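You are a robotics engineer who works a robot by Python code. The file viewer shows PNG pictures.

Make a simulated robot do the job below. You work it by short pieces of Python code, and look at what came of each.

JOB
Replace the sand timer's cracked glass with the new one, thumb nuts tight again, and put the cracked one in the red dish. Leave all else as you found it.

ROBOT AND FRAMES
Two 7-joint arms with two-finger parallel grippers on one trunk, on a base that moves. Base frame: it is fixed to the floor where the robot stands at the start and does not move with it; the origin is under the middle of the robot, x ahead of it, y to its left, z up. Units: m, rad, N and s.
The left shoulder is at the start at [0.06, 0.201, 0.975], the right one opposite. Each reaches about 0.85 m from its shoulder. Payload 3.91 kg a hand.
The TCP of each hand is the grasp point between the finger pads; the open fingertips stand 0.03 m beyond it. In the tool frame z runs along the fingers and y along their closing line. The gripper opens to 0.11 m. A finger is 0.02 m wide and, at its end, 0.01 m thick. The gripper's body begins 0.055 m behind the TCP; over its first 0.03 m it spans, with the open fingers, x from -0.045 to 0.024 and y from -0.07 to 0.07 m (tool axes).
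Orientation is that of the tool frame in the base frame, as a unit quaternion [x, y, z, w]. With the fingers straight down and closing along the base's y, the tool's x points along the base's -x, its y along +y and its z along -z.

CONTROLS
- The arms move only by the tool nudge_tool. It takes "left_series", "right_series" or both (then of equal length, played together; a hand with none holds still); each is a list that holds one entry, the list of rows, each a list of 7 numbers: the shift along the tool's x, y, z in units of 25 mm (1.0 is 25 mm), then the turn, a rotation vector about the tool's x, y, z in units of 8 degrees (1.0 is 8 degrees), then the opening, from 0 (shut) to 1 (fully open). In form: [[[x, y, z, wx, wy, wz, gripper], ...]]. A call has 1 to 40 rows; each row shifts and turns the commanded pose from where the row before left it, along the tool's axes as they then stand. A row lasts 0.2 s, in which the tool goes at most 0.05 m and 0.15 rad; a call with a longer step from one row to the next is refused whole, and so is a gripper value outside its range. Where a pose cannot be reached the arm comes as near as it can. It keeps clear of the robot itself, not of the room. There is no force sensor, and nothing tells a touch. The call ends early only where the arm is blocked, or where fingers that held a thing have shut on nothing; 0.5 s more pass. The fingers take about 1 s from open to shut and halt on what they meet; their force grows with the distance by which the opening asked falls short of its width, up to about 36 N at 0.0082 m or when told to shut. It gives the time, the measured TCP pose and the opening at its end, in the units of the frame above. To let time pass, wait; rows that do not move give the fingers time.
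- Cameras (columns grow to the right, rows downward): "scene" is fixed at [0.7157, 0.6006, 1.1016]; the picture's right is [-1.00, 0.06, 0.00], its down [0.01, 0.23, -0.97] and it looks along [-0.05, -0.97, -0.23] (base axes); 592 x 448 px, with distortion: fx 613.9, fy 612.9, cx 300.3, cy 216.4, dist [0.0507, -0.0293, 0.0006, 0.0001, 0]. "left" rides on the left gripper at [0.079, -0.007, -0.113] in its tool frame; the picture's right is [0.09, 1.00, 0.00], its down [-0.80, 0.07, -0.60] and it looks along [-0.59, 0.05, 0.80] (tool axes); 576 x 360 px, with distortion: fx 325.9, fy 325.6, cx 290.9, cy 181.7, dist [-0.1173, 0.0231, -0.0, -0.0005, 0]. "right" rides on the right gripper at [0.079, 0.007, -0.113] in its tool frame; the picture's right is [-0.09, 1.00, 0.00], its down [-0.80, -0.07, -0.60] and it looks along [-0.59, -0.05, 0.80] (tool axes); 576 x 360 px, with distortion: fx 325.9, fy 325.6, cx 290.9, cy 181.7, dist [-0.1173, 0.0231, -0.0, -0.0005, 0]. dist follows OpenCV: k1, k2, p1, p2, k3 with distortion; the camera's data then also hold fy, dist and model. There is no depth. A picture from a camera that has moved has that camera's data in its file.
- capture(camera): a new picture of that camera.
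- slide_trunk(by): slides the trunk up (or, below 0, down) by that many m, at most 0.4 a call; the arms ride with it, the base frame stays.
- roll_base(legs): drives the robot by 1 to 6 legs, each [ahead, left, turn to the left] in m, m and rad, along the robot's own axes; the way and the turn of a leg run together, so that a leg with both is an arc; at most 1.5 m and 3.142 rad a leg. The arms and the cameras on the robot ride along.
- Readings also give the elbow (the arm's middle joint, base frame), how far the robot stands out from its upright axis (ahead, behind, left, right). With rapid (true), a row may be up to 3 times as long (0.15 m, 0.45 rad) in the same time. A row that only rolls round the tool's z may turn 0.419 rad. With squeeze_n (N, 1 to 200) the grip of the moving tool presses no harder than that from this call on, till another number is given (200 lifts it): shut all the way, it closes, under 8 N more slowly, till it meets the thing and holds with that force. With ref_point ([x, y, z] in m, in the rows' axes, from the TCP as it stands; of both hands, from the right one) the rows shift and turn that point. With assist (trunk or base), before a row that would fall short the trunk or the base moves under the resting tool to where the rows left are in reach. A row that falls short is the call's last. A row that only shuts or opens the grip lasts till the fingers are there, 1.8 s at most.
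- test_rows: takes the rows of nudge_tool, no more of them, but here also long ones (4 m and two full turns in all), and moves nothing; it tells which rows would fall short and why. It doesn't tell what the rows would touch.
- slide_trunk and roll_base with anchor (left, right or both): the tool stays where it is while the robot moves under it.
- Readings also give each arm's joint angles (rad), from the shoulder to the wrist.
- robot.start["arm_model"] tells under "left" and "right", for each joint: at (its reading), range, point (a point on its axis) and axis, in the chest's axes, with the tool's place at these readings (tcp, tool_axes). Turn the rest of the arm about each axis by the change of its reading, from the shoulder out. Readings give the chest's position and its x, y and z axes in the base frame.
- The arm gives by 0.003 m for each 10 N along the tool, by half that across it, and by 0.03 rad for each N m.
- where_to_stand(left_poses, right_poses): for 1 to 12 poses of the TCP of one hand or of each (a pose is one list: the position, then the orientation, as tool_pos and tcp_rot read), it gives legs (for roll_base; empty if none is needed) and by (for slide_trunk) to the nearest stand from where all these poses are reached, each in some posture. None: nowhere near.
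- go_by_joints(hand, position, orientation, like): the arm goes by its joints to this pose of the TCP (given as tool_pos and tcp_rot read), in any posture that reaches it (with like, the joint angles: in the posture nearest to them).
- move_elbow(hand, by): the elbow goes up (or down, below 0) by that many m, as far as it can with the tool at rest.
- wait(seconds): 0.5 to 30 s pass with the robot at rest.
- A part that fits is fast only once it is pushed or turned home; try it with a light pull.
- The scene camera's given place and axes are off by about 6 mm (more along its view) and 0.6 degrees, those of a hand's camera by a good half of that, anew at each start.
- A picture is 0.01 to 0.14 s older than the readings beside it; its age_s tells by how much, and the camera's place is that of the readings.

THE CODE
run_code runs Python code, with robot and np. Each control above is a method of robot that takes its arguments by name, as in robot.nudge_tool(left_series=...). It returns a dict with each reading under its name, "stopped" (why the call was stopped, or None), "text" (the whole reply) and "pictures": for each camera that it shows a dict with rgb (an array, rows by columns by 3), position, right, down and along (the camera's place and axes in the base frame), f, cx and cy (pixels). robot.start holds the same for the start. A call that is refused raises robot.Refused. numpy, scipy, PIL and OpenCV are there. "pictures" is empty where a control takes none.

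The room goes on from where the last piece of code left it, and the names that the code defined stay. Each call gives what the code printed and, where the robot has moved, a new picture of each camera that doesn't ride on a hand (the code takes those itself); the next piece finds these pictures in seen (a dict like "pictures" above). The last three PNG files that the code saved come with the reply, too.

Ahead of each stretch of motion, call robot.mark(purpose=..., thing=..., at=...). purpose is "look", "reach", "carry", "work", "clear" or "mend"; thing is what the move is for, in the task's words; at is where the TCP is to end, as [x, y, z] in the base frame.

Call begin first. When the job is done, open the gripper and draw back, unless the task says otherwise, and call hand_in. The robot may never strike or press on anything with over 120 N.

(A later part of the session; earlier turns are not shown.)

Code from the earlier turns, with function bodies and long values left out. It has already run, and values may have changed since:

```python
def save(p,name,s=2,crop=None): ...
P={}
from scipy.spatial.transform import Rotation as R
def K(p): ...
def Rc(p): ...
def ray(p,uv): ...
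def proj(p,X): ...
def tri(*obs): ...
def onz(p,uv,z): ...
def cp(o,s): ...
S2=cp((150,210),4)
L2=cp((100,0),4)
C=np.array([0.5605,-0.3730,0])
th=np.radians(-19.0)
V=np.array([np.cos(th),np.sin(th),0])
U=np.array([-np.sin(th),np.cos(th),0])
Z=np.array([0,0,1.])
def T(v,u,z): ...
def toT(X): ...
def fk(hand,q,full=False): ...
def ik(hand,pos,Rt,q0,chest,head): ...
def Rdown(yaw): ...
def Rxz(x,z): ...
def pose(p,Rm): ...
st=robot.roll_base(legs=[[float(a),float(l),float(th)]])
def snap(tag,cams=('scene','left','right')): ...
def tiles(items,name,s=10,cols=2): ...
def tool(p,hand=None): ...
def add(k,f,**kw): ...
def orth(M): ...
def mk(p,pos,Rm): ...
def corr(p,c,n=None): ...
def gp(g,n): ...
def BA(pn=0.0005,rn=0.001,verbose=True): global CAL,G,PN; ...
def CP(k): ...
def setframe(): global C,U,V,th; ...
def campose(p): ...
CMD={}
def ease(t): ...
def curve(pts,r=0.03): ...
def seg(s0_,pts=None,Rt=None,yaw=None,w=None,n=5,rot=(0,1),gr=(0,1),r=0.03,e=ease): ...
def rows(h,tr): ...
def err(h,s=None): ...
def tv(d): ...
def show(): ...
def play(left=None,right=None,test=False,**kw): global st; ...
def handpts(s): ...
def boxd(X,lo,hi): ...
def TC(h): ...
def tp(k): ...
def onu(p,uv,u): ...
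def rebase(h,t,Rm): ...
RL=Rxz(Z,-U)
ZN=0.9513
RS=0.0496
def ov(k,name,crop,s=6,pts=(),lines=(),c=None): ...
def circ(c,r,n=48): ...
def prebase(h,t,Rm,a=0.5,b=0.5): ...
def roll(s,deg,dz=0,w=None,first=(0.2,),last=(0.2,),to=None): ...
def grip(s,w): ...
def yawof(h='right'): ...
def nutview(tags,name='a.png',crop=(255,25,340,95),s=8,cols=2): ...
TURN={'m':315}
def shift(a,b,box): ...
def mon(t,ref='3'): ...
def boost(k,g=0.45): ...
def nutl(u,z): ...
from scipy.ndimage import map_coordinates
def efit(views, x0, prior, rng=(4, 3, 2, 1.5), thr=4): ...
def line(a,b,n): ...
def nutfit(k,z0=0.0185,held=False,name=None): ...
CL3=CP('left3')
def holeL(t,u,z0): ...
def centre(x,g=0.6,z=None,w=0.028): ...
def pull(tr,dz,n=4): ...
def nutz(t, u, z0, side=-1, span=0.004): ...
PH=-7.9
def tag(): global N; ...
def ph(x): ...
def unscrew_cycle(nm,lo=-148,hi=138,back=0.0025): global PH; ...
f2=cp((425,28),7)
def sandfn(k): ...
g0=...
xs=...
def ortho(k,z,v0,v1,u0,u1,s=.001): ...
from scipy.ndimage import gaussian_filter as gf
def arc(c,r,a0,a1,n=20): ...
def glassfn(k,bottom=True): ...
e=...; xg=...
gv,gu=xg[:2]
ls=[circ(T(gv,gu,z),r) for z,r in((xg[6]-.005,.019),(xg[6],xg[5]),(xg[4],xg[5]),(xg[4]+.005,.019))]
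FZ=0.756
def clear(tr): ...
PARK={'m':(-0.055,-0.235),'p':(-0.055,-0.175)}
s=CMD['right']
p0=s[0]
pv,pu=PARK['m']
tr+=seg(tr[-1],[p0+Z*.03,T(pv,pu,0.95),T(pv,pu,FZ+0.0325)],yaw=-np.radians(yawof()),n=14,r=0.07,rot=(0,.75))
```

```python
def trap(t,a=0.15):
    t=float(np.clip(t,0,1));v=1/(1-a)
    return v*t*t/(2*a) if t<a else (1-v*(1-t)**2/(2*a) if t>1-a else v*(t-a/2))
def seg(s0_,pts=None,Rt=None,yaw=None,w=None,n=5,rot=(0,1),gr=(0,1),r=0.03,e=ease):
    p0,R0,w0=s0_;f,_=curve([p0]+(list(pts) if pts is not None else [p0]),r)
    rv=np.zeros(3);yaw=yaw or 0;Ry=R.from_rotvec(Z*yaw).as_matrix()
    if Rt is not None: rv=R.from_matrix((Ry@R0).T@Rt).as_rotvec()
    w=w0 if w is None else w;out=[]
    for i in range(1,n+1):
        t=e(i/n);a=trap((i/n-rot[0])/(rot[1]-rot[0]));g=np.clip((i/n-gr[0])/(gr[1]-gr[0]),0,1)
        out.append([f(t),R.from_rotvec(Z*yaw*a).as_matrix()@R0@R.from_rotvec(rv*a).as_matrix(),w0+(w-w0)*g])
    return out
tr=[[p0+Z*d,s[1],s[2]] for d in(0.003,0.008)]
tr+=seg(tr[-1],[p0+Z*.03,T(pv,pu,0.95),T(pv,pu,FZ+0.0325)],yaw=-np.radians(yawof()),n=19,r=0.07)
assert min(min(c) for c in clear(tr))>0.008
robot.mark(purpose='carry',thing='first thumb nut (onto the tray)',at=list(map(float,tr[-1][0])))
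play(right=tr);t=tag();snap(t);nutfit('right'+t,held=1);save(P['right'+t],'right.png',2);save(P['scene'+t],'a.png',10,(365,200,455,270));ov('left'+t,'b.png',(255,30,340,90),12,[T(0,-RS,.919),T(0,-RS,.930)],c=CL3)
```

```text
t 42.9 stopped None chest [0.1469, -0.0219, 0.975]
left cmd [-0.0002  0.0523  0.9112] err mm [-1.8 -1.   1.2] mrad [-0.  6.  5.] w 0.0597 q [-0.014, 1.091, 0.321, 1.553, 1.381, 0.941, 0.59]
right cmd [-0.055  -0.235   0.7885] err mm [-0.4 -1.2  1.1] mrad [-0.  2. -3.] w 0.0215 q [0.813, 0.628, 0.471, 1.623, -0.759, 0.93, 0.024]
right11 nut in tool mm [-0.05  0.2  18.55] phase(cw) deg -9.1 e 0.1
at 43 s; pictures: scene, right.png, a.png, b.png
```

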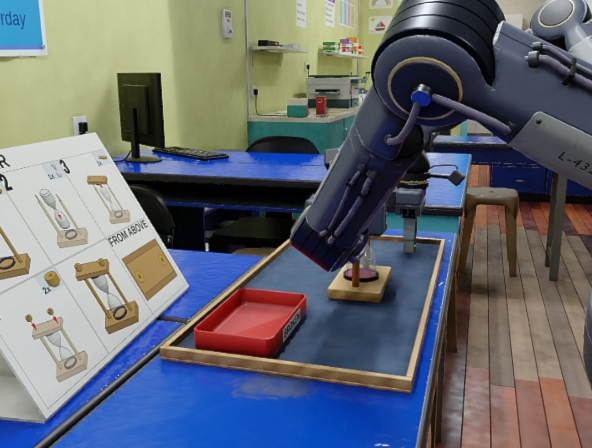

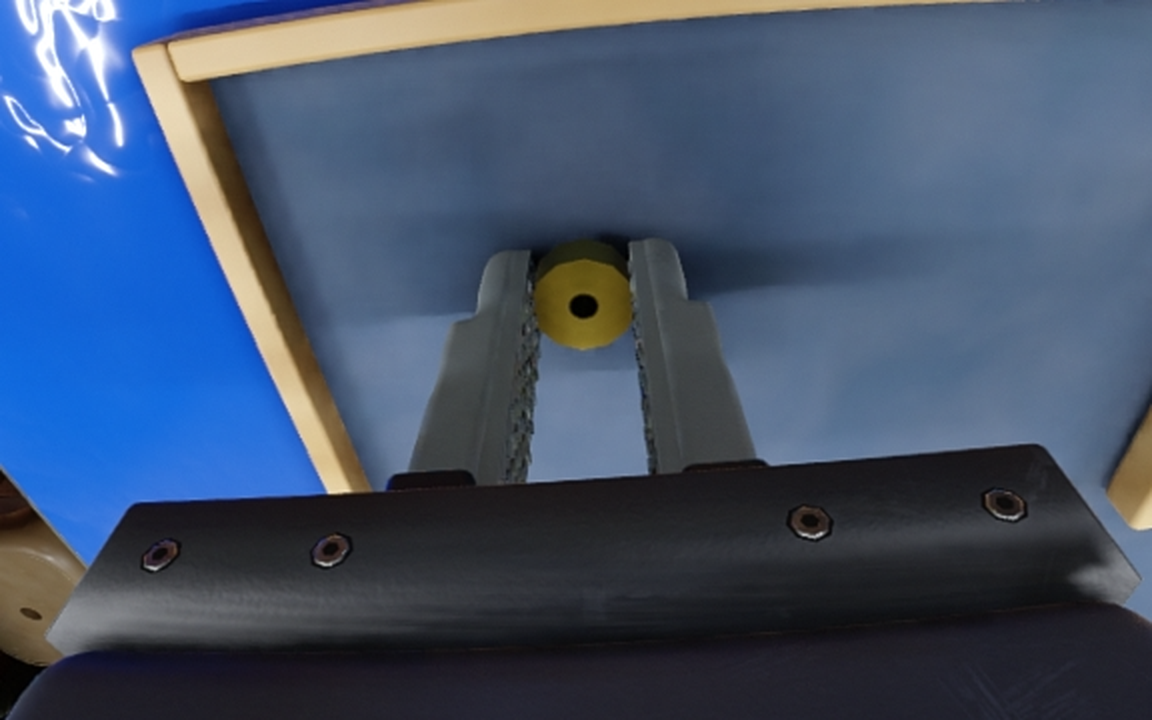

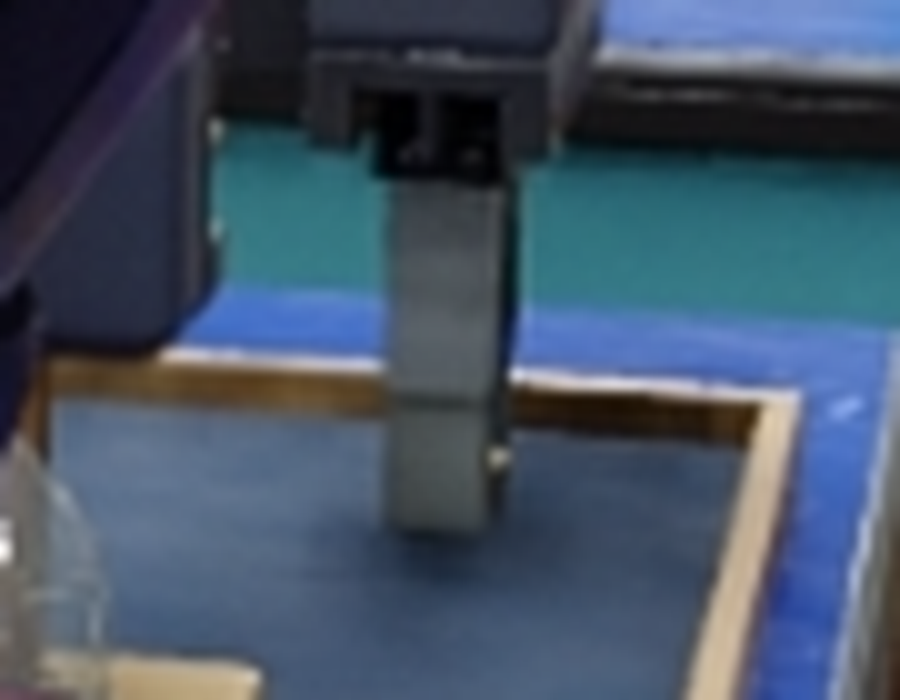

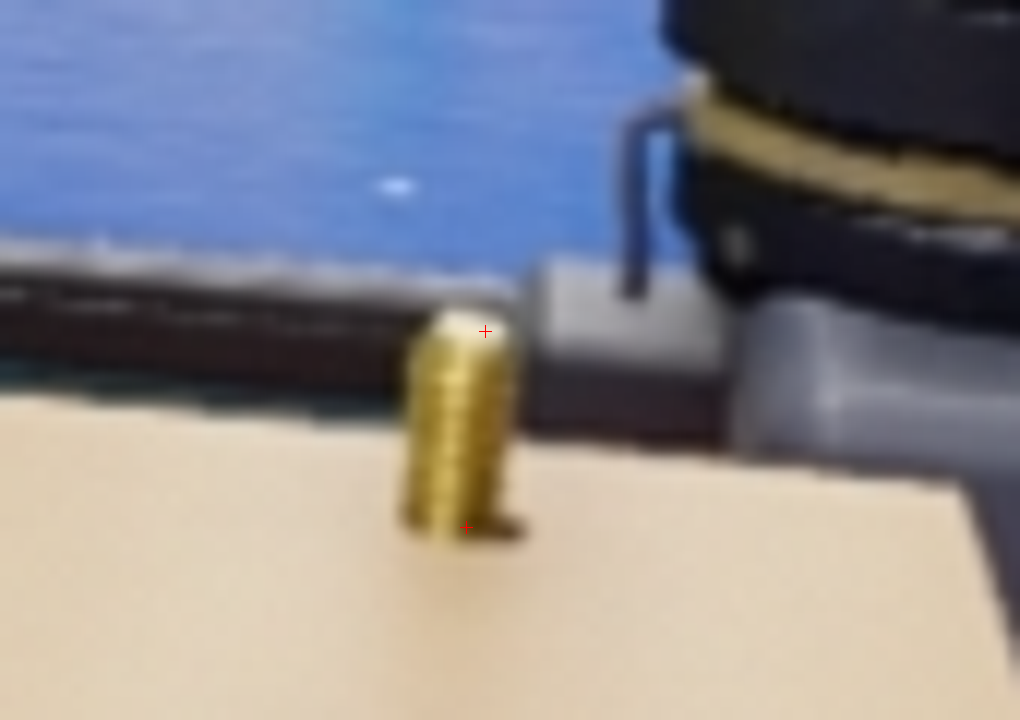

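```python
s=CMD['right'];tr=[[s[0]-Z*.001,s[1],0.02]];tr+=grip(tr[-1],0.034)
robot.mark(purpose='clear',thing='first thumb nut',at=list(map(float,tr[-1][0])))
play(right=tr);t=tag();snap(t);x=nutfit('right'+t)
NUT={'m':dict(p=CMD['right'][0]+CMD['right'][1]@x[:3],ph=ph(x),yaw=yawof(),tag=t)};print(toT(NUT['m']['p']))
assert np.hypot(*x[:2])<.003
s=CMD['right']
tr=seg(s,[s[0]+Z*.2,T(-0.001,RS,0.99),T(-0.001,RS-.0003,ZN)],yaw=np.radians(-135)-np.radians(yawof()),n=24,r=0.05,rot=(0.15,.95))
print(clear(tr));print([toT(a[0]) for a in tr[-6:]]);play(right=tr,test=True)
```

```text
t 43.8 stopped None chest [0.1469, -0.0219, 0.975]
left cmd [-0.0002  0.0523  0.9112] err mm [-1.8 -1.   1.2] mrad [0. 4. 3.] w 0.0597 q [-0.014, 1.091, 0.321, 1.553, 1.381, 0.941, 0.59]
right cmd [-0.055  -0.235   0.7875] err mm [ 1.3 -1.4  0.4] mrad [ 2.  2. -1.] w 0.0343 q [0.812, 0.634, 0.471, 1.618, -0.759, 0.932, 0.023]
right12 nut in tool mm [ 0.78  0.14 16.97] phase(cw) deg -7.8 e 0.1
[-0.0558 -0.2349  0.7705]
[(0.099, 0.062), (0.099, 0.062), (0.099, 0.062), (0.099, 0.061), (0.101, 0.059), (0.105, 0.061), (0.103, 0.071), (0.11, 0.079), (0.125, 0.082), (0.133, 0.091), (0.113, 0.096), (0.087, 0.097), (0.064, 0.104), (0.046, 0.115), (0.04, 0.129), (0.04, 0.146), (0.04, 0.163), (0.041, 0.18), (0.04, 0.195), (0.035, 0.207), (0.024, 0.206), (0.012, 0.199), (0.005, 0.194), (0.002, 0.192)]
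[array([-0.0063,  0.0218,  0.9885]), array([-0.0029,  0.0398,  0.984 ]), array([-0.001 ,  0.0492,  0.9727]), array([-0.001 ,  0.0494,  0.9611]), array([-0.001 ,  0.0493,  0.9538]), array([-0.001 ,  0.0493,  0.9513])]
right_series 24 max step 0.03108815701794214 0.1443746689598881
every row is in reach
at 44 s; pictures: scene
```

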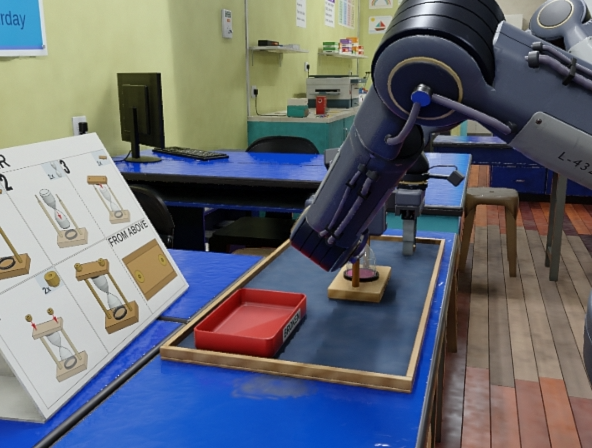

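```python
FZ=0.7565
tr=seg(s,[s[0]+Z*.2,T(-0.001,RS,0.992),T(-0.001,RS-.0003,ZN+.0015)],yaw=np.radians(-135)-np.radians(yawof()),n=24,r=0.05,rot=(0.15,.95))
for a in tr[8:]: a[2]=0.0308
robot.mark(purpose='reach',thing='second thumb nut',at=list(map(float,tr[-1][0])))
play(right=tr);t=tag();snap(t);x=nutfit('right'+t,z0=.0197);save(P['right'+t],'right.png',2);save(P['left'+t],'left.png',4,(160,0,420,230))
```

```text
t 48.9 stopped None chest [0.1472, -0.0214, 0.9752]
left cmd [-0.0002  0.0523  0.9112] err mm [-1.8 -0.9  1.2] mrad [0. 4. 3.] w 0.0597 q [-0.014, 1.091, 0.323, 1.553, 1.381, 0.939, 0.588]
right cmd [-0.001   0.0493  0.9528] err mm [-0.2 -0.8  0.8] mrad [-0.  4.  3.] w 0.0304 q [-0.054, 0.567, 0.316, 1.471, -0.522, 1.292, 2.876]
right13 nut in tool mm [ 0.01 -1.03 20.09] phase(cw) deg -0.4 e 0.11
at 49 s; pictures: scene, right.png, left.png
```

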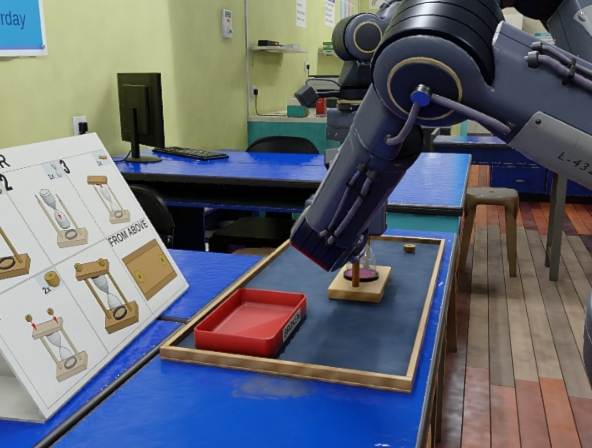

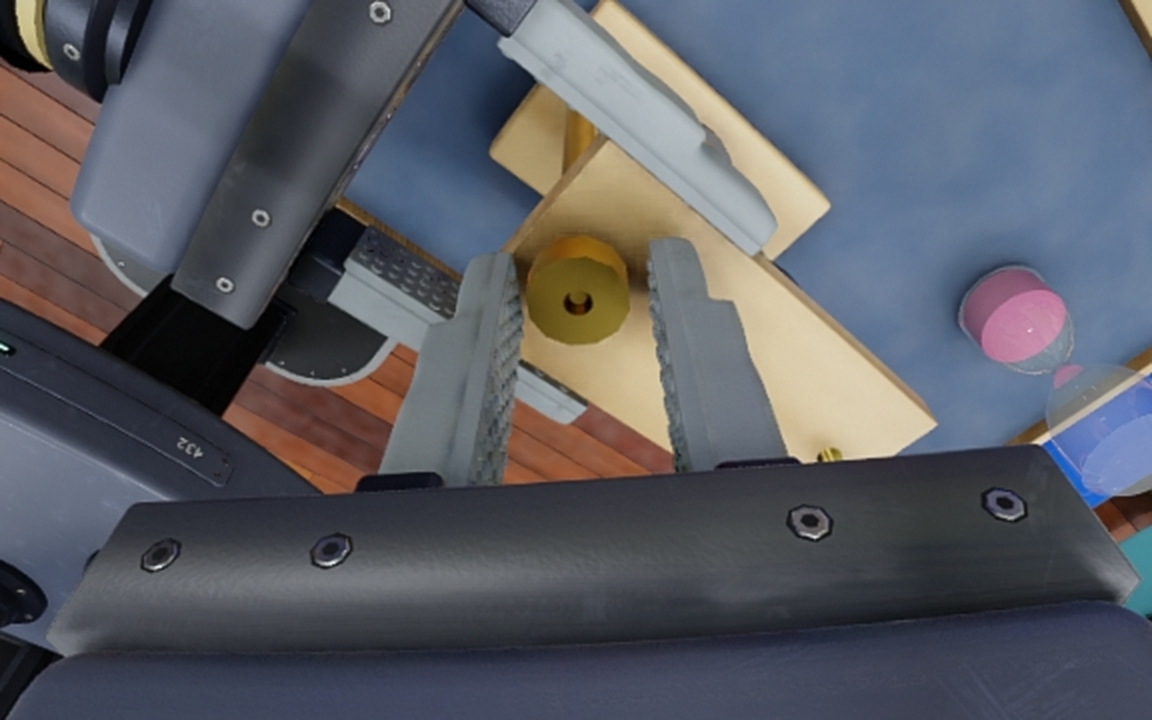

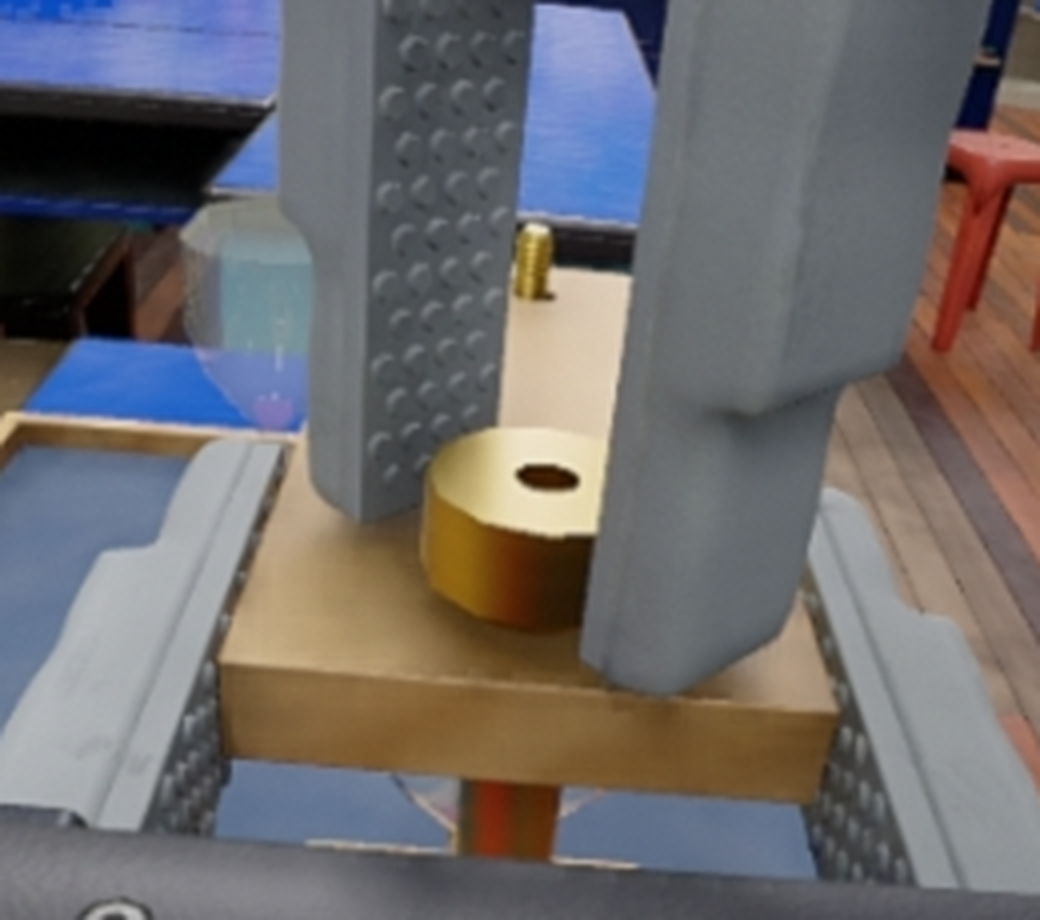

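```python
TURN['p']=0
def stroke(nm,x,to,z=0.0188,extra=0,first=(0.2,),last=(0.2,),g=0.6):
    global PH
    d=to-yawof();tr=centre(x,g=g,z=z,w=0.027);tr+=grip(tr[-1],0.013);tr+=pull(roll(tr[-1],d,dz=d/360*.00105,first=first,last=last),extra)
    play(right=tr);t=tag();snap(t);mon(t);x2=nutfit('right'+t,held=1);PH=ph(x2);TURN[nm]+=d-((PH-ph(x)+15)%30-15);print('== turned',round(TURN[nm],1))
    assert st['stopped'] is None
    return t,x2
def rewind(lo,w=0.031,dz=0):
    y=yawof();tgt=lo+((y-PH-lo)%30)
    tr=grip(CMD['right'],w);tr+=roll(tr[-1],tgt-y,dz=dz)
    play(right=tr);t=tag();snap(t);x=nutfit('right'+t)
    assert st['stopped'] is None and np.hypot(*x[:2])<.003
    return t,x
robot.mark(purpose='work',thing='second thumb nut (unscrew)',at=list(map(float,CMD['right'][0])))
t1,x=stroke('p',x,175,first=(0.1,0.25));t2,x=rewind(-133)
def pview(tags,name='a.png'): nutview(tags,name,(230,50,370,190),5)
pview(['13',t2])
```

```text
t 52.8 stopped None chest [0.1491, -0.0199, 0.9757]
left cmd [-0.0002  0.0523  0.9112] err mm [0.1 0.8 1.6] mrad [-0.  1.  6.] w 0.0597 q [-0.014, 1.089, 0.321, 1.555, 1.381, 0.941, 0.586]
right cmd [-0.0014  0.0497  0.9529] err mm [ 0.8 -0.6  0.2] mrad [2. 2. 3.] w 0.0226 q [0.44, 0.911, 1.271, 1.475, -1.098, 1.663, -2.18]
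left bg (array([ 0.48, -0.45]), 0.999) scene base (array([ 0.65, -0.03]), 0.994)
right14 nut in tool mm [-0.2   0.15 19.02] phase(cw) deg 0.8 e 0.11
== turned 308.8
t 56.6 stopped None chest [0.1489, -0.0199, 0.9753]
left cmd [-0.0002  0.0523  0.9112] err mm [0.1 0.7 1.4] mrad [1. 2. 5.] w 0.0597 q [-0.014, 1.089, 0.321, 1.555, 1.381, 0.941, 0.588]
right cmd [-0.0014  0.0497  0.9529] err mm [ 1.2 -0.8  0.2] mrad [-0. -3. -5.] w 0.0306 q [-0.037, 0.567, 0.347, 1.477, -0.538, 1.29, 2.737]
right15 nut in tool mm [ 0.58 -0.59 19.04] phase(cw) deg -0.9 e 0.1
at 57 s; pictures: scene, a.png
```

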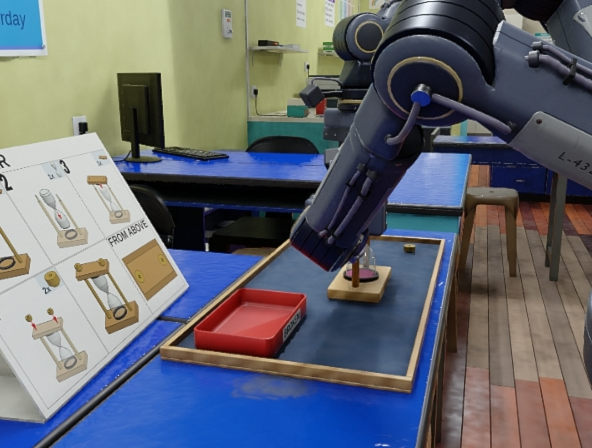

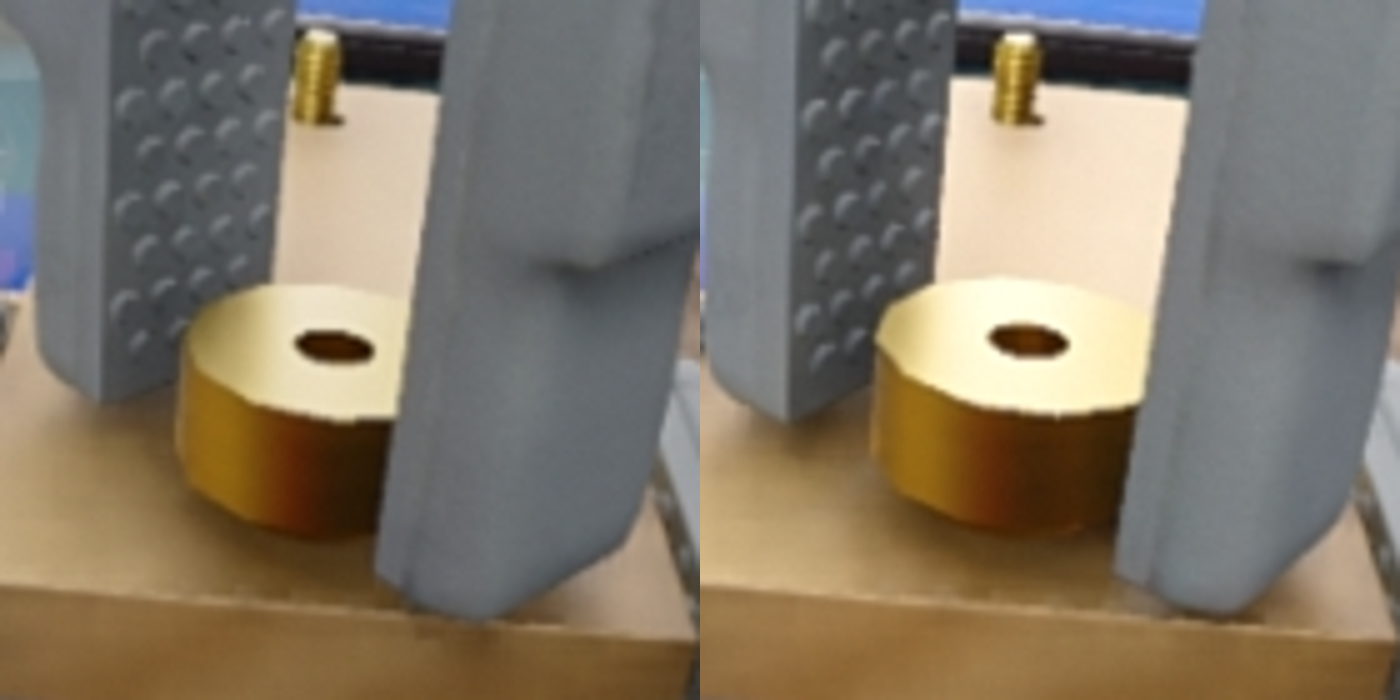

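```python
t1,x=stroke('p',x,176,z=.0185);t3,x=rewind(-135)
t1,x=stroke('p',x,172,z=.0185);t4,x=rewind(-135)
to=max(125,yawof()+1160-TURN['p']);print(to)
t5,x=stroke('p',x,min(to,175),z=.0183,extra=0.003)
pview([t2,t3,t4,t5])
```

```text
t 60.5 stopped None chest [0.1468, -0.0211, 0.9739]
left cmd [-0.0002  0.0523  0.9112] err mm [0.2 0.8 1.3] mrad [1. 2. 5.] w 0.0597 q [-0.014, 1.087, 0.321, 1.555, 1.379, 0.941, 0.59]
right cmd [-0.0015  0.0502  0.9535] err mm [0.5 0.6 1.9] mrad [ 0. -2.  1.] w 0.0216 q [0.44, 0.913, 1.283, 1.477, -1.105, 1.67, -2.187]
left bg (array([ 0.14, -0.65]), 0.999) scene base (array([0.49, 0.22]), 0.995)
right16 nut in tool mm [ 0.45  0.15 19.4 ] phase(cw) deg 7.9 e 0.11
== turned 601.8
t 64.4 stopped None chest [0.1465, -0.021, 0.9744]
left cmd [-0.0002  0.0523  0.9112] err mm [0.1 0.7 1.3] mrad [1. 0. 3.] w 0.0597 q [-0.014, 1.089, 0.321, 1.555, 1.379, 0.941, 0.59]
right cmd [-0.0015  0.0502  0.9535] err mm [0.5 1.  1.9] mrad [-1.  2.  0.] w 0.0313 q [-0.047, 0.569, 0.339, 1.47, -0.531, 1.302, 2.836]
right17 nut in tool mm [-0.12  0.92 19.88] phase(cw) deg -0.4 e 0.11
t 68.4 stopped None chest [0.1465, -0.021, 0.9741]
left cmd [-0.0002  0.0523  0.9112] err mm [0.2 1.1 1.2] mrad [1. 2. 1.] w 0.0597 q [-0.014, 1.087, 0.321, 1.553, 1.379, 0.941, 0.592]
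right cmd [-0.0012  0.0498  0.9535] err mm [0.5 1.2 2. ] mrad [ 0. -2. 12.] w 0.0215 q [0.431, 0.901, 1.258, 1.473, -1.087, 1.656, -2.138]
left bg (array([ 0.12, -0.81]), 0.999) scene base (array([0.16, 0.22]), 0.996)
right18 nut in tool mm [ 0.62  0.18 18.57] phase(cw) deg -7.3 e 0.11
== turned 912.6
t 72.1 stopped None chest [0.1479, -0.0211, 0.9751]
left cmd [-0.0002  0.0523  0.9112] err mm [0.2 0.7 1.3] mrad [1. 0. 3.] w 0.0597 q [-0.014, 1.089, 0.321, 1.553, 1.377, 0.942, 0.592]
right cmd [-0.0012  0.0498  0.9535] err mm [ 1.4 -0.3  3.3] mrad [-5.  3. -6.] w 0.0313 q [-0.021, 0.576, 0.379, 1.466, -0.557, 1.312, 2.66]
right19 nut in tool mm [ 0.88 -0.54 19.58] phase(cw) deg -0.4 e 0.07
126.77201909945711
t 75.9 stopped None chest [0.1479, -0.0212, 0.975]
left cmd [-0.0002  0.0523  0.9112] err mm [0.  0.6 1.3] mrad [1. 0. 3.] w 0.0597 q [-0.014, 1.089, 0.321, 1.555, 1.381, 0.939, 0.588]
right cmd [-0.0012  0.0504  0.9565] err mm [0.9 0.7 2.7] mrad [-4. -1.  3.] w 0.0229 q [0.391, 0.831, 1.152, 1.463, -1.009, 1.6, -1.382]
left bg (array([ 0.29, -0.82]), 0.999) scene base (array([0.38, 0.33]), 0.995)
right20 nut in tool mm [-0.41  0.17 18.68] phase(cw) deg 0.7 e 0.09
== turned 1158.9
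at 76 s; pictures: scene, a.png
```

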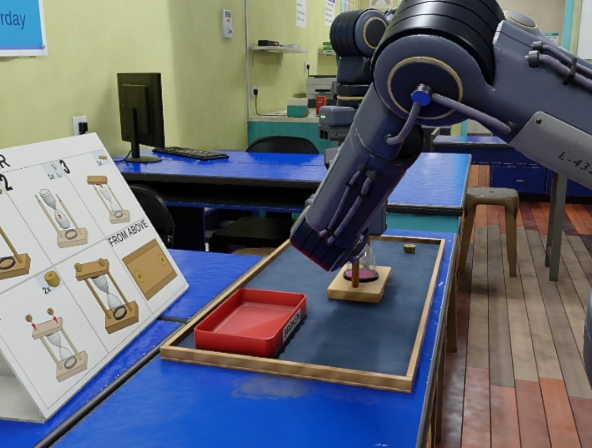

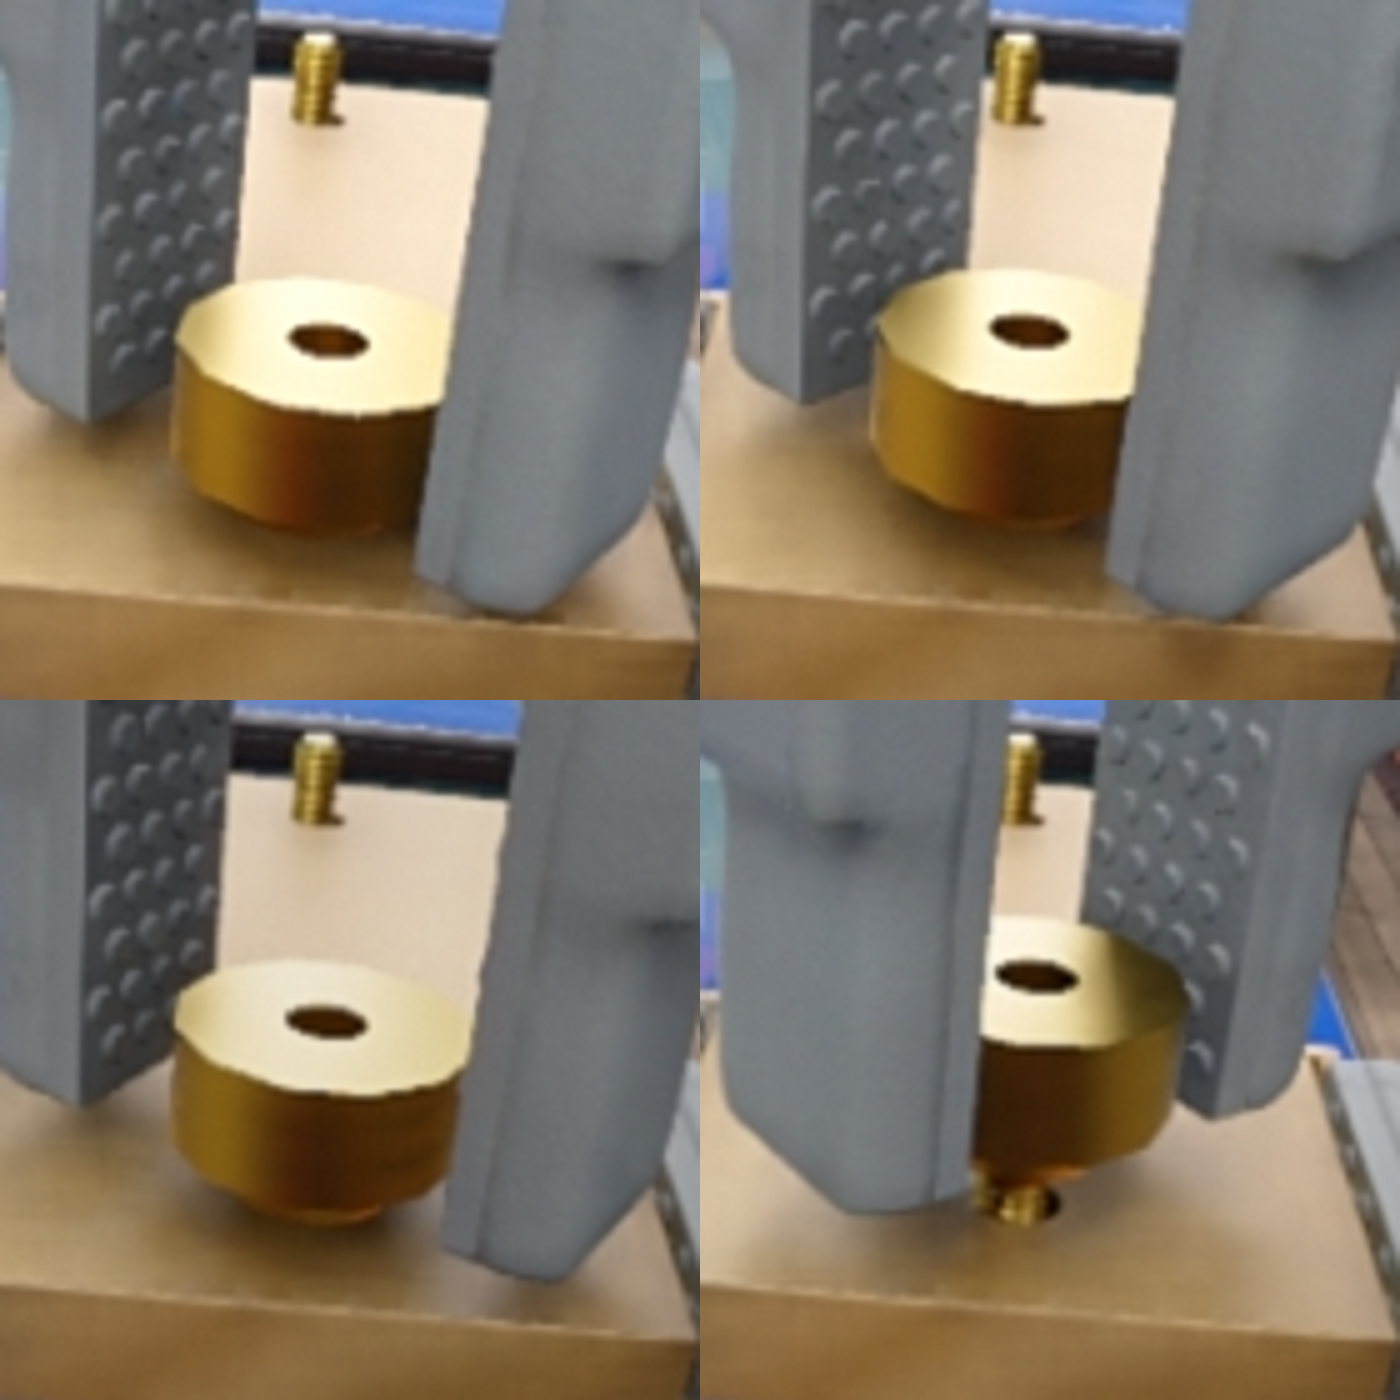

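```python
def sync(h,t,a=0.7,b=0.5):
    p1,R1=tp(h+t);p2,R2=tool(P[h+t]);prebase(h,(p1+p2)/2,orth(R1+R2),a,b)
sync('right',t5)
s=CMD['right'];p0=s[0];pv,pu=PARK['p']
tr=[[p0+Z*d,s[1],s[2]] for d in(0.003,0.008)]
tr+=seg(tr[-1],[p0+Z*.03,T(pv,pu,0.985),T(pv,pu,FZ+0.0326)],yaw=-np.radians(yawof()),Rt=Rdown(th),n=19,r=0.07)
print(clear(tr));assert min(min(c) for c in clear(tr))>0.008
robot.mark(purpose='carry',thing='second thumb nut (onto the tray)',at=list(map(float,tr[-1][0])))
play(right=tr);t=tag();snap(t);x=nutfit('right'+t,held=1);print(toT(tp('right'+t)[0]));save(P['right'+t],'right.png',2);ov('left'+t,'b.png',(200,40,380,210),6,[T(0,a,b) for a in(RS,-RS) for b in(.919,.930)],[circ(T(0,a,.919),.0037) for a in(RS,-RS)],c=CL3);mon(t);TREF=t
```

```text
[(0.012, 0.224), (0.017, 0.225), (0.02, 0.226), (0.03, 0.229), (0.036, 0.222), (0.038, 0.208), (0.038, 0.187), (0.038, 0.165), (0.038, 0.144), (0.042, 0.126), (0.059, 0.114), (0.078, 0.101), (0.091, 0.087), (0.072, 0.081), (0.046, 0.061), (0.032, 0.042), (0.029, 0.039), (0.031, 0.049), (0.035, 0.059), (0.038, 0.058), (0.039, 0.058)]
t 80.5 stopped None chest [0.1474, -0.0215, 0.9751]
left cmd [-0.0002  0.0523  0.9112] err mm [0.1 0.5 1.3] mrad [3. 3. 3.] w 0.0597 q [-0.014, 1.089, 0.321, 1.553, 1.379, 0.941, 0.59]
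right cmd [-0.055  -0.175   0.7891] err mm [-0.4  0.5 -0.4] mrad [ 1. -4.  3.] w 0.0229 q [0.876, 0.684, 0.723, 1.74, -0.967, 0.993, 0.312]
right21 nut in tool mm [-0.36  0.19 18.65] phase(cw) deg 0.2 e 0.09
[-0.0538 -0.1739  0.7889]
left bg (array([ 0.13, -0.78]), 0.999) scene base (array([0.61, 0.66]), 0.955)
at 80 s; pictures: scene, right.png, b.png
```

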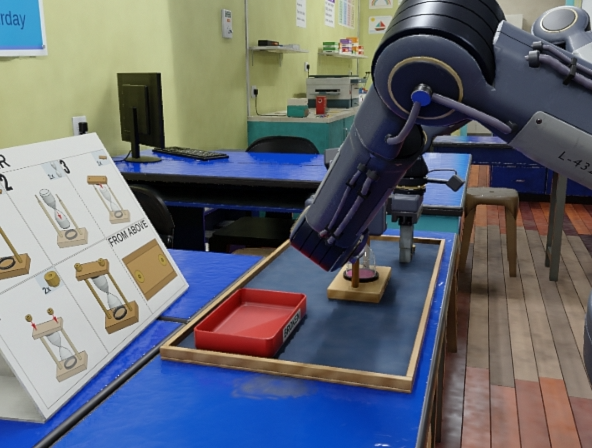

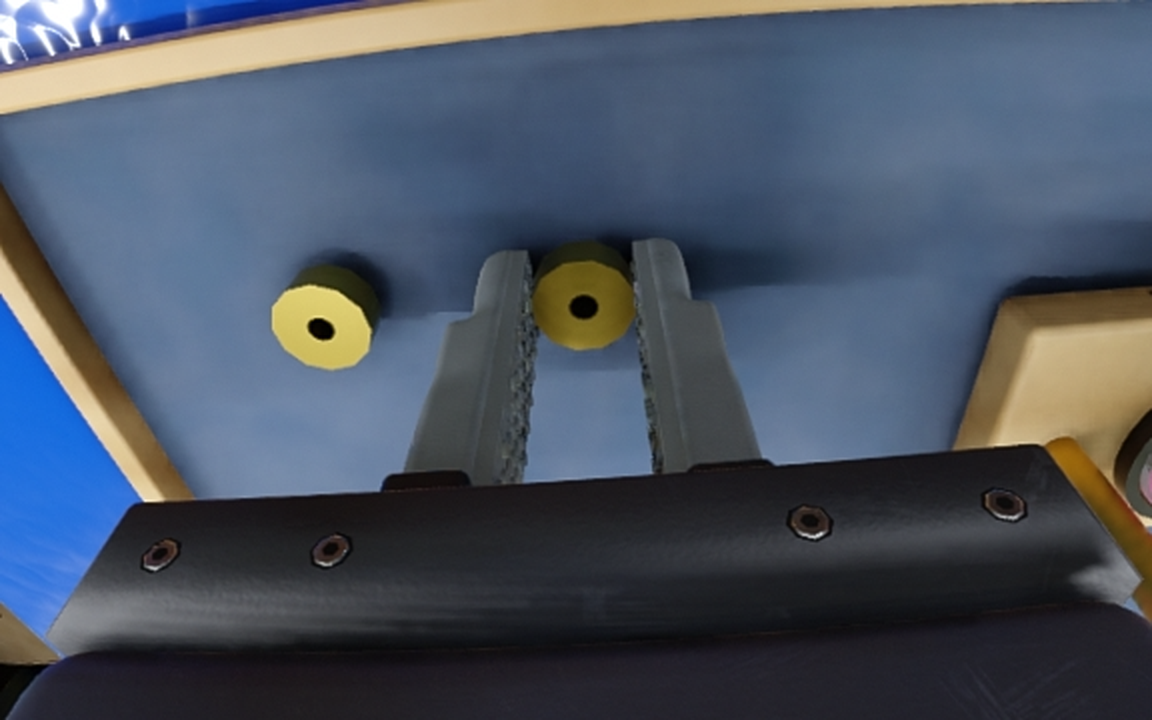

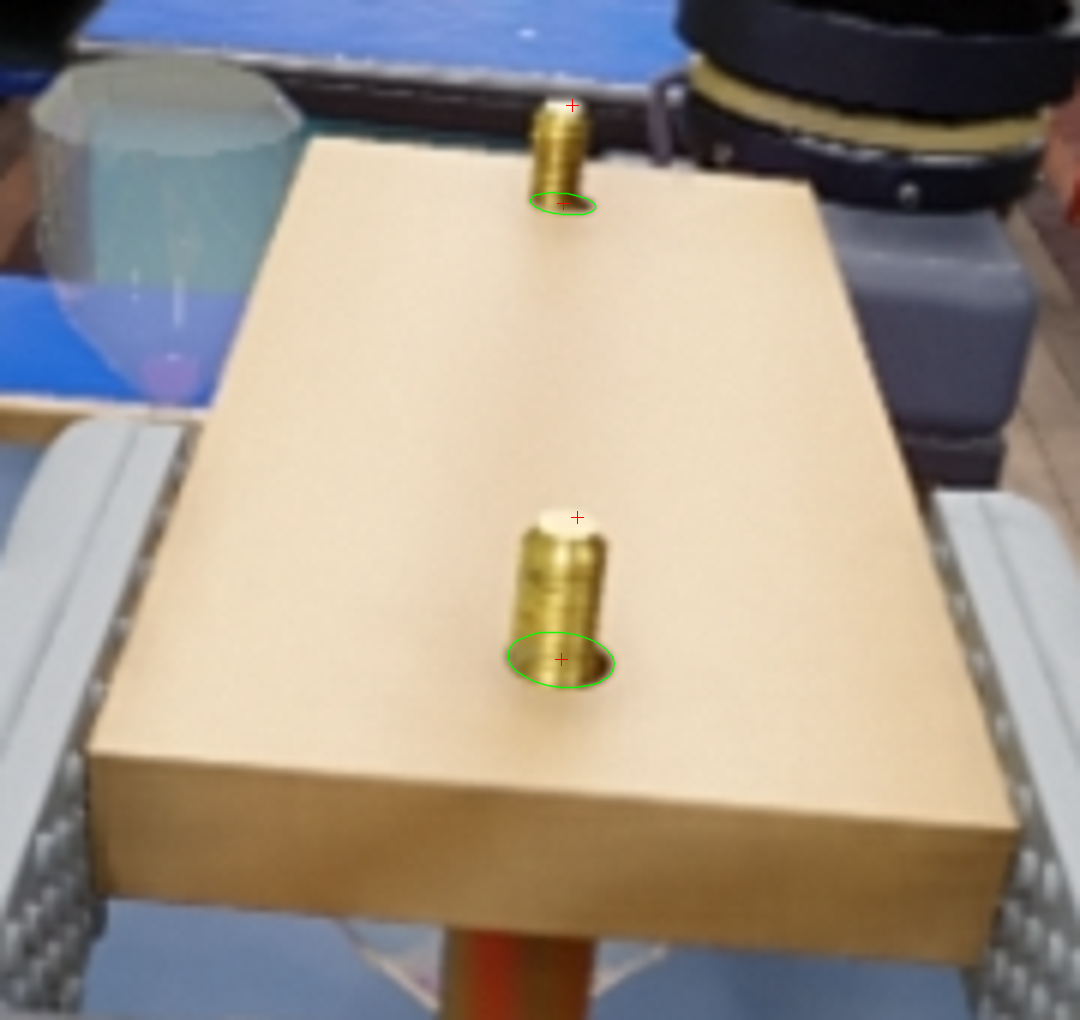

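```python
robot.mark(purpose='clear',thing='second thumb nut',at=list(map(float,CMD['right'][0])))
play(right=grip(CMD['right'],0.034));t=tag();snap(t);x=nutfit('right'+t)
NUT['p']=dict(p=CMD['right'][0]+CMD['right'][1]@x[:3],ph=ph(x),yaw=yawof(),tag=t);print(toT(NUT['p']['p']))
LHOME=list(CMD['left']);TREF=t
s=CMD['left'];tl=seg(s,[s[0]+Z*.034],n=9)
robot.mark(purpose='carry',thing='top plate (lift off the rods)',at=list(map(float,tl[-1][0])))
play(left=tl);t=tag();snap(t);print(shift('scene'+TREF,'scene'+t,(322,280,396,306)));save(P['left'+t],'left.png',2);save(P['scene'+t],'a.png',8,(310,200,430,315))
```

```text
t 81.2 stopped None chest [0.1474, -0.0215, 0.9751]
left cmd [-0.0002  0.0523  0.9112] err mm [0.1 0.5 1.2] mrad [2. 1. 1.] w 0.0597 q [-0.014, 1.089, 0.321, 1.553, 1.379, 0.941, 0.59]
right cmd [-0.055  -0.175   0.7891] err mm [-0.8  0.4 -0.5] mrad [ 0. -2.  3.] w 0.0338 q [0.878, 0.682, 0.723, 1.74, -0.965, 0.993, 0.311]
right22 nut in tool mm [-0.55  0.31 18.39] phase(cw) deg 0.1 e 0.09
[-0.0545 -0.1747  0.7707]
t 83.9 stopped None chest [0.1474, -0.0216, 0.9751]
left cmd [-0.0002  0.0523  0.9452] err mm [1.2 0.  2.8] mrad [0. 4. 3.] w 0.0597 q [-0.033, 1.016, 0.332, 1.56, 1.372, 0.932, 0.667]
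right cmd [-0.055  -0.175   0.7891] err mm [-0.8  0.3 -0.4] mrad [ 0. -2.  3.] w 0.0338 q [0.878, 0.682, 0.723, 1.74, -0.965, 0.993, 0.311]
(array([-0.05,  0.05]), 0.995)
at 84 s; pictures: scene, left.png, a.png
```

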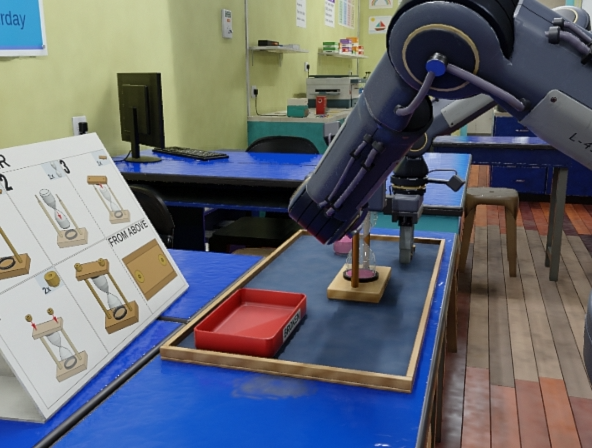

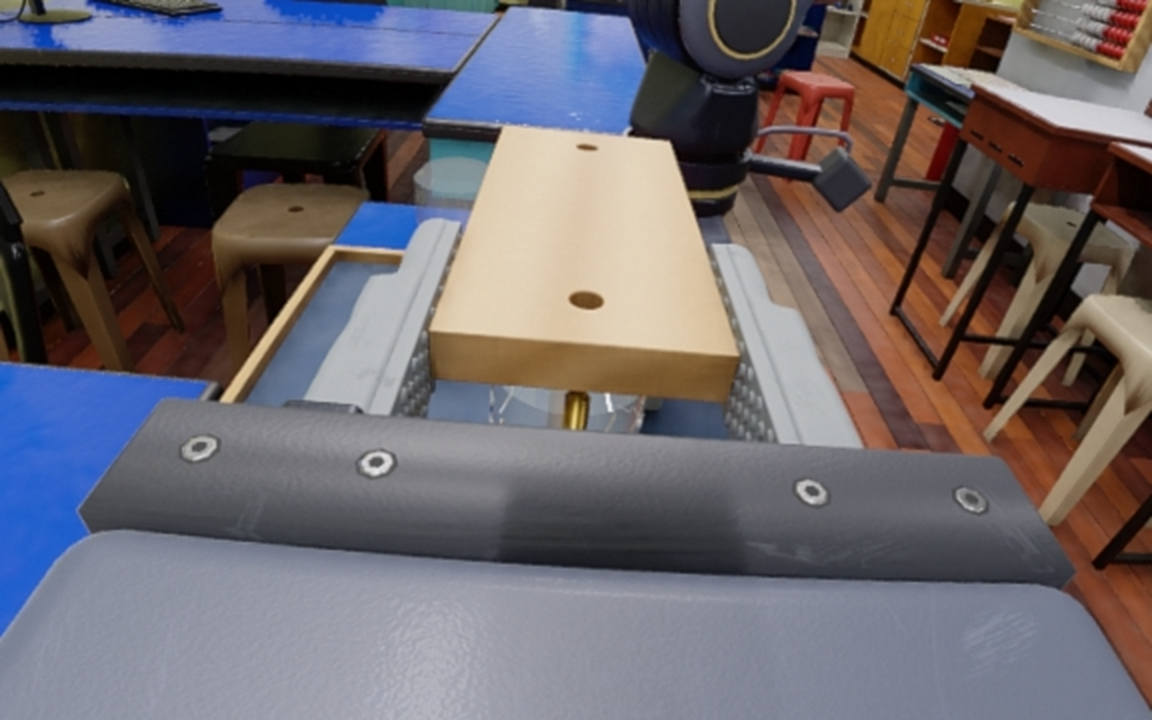

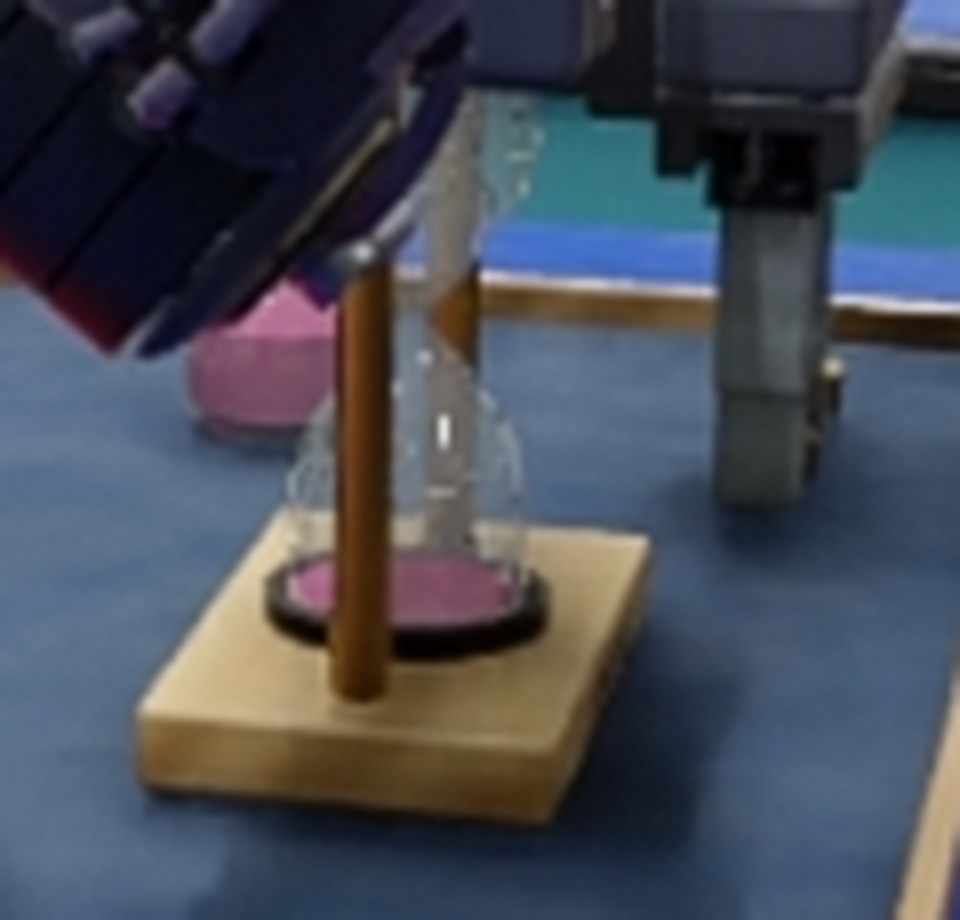

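```python
TUP=t;LUP=list(CMD['left'])
def camat(h,p,Rm):
    m=TC(h);return mk(P[h+'0'],p+Rm@m['position'],Rm@Rc(m))
for w_ in[(-.12,.25,.9),(-.15,.25,.9),(-.15,.25,.945)]:
    print(w_,proj(camat('left',T(*w_),RL),[T(0,0,.776),T(0,0,.906)]).ravel()*2)
f1=cp((0,0),2)
cl=CP('left1');cs=CP('scene1')
print('rim np',toT(tri((cs,S2(487,513)),(CP('left0'),L2(545,792)))[0]))
print([toT(onz(cl,f1(*a),.788)) for a in[(540,238),(780,258),(750,376),(535,360)]])
print('floor corner fm',toT(tri((cs,S2(378,376)),(cl,f1(555,335)))[0]))
save(P['left1'],'a.png',8,(260,100,400,200));save(P['scene1'],'b.png',9,(185,280,315,365))
```

```text
(-0.12, 0.25, 0.9) [377.2724 259.3805 358.4596  41.7208]
(-0.15, 0.25, 0.9) [330.6145 256.0713 302.8147  38.7253]
(-0.15, 0.25, 0.945) [339.2948 315.6506 312.808  122.3771]
rim np [0.0573 0.2928 0.7863]
[array([0.0582, 0.1287, 0.788 ]), array([0.0572, 0.2969, 0.788 ]), array([0.1619, 0.3007, 0.788 ]), array([0.162 , 0.1302, 0.788 ])]
floor corner fm [0.1522 0.1443 0.7665]
at 84 s; pictures: a.png, b.png
```

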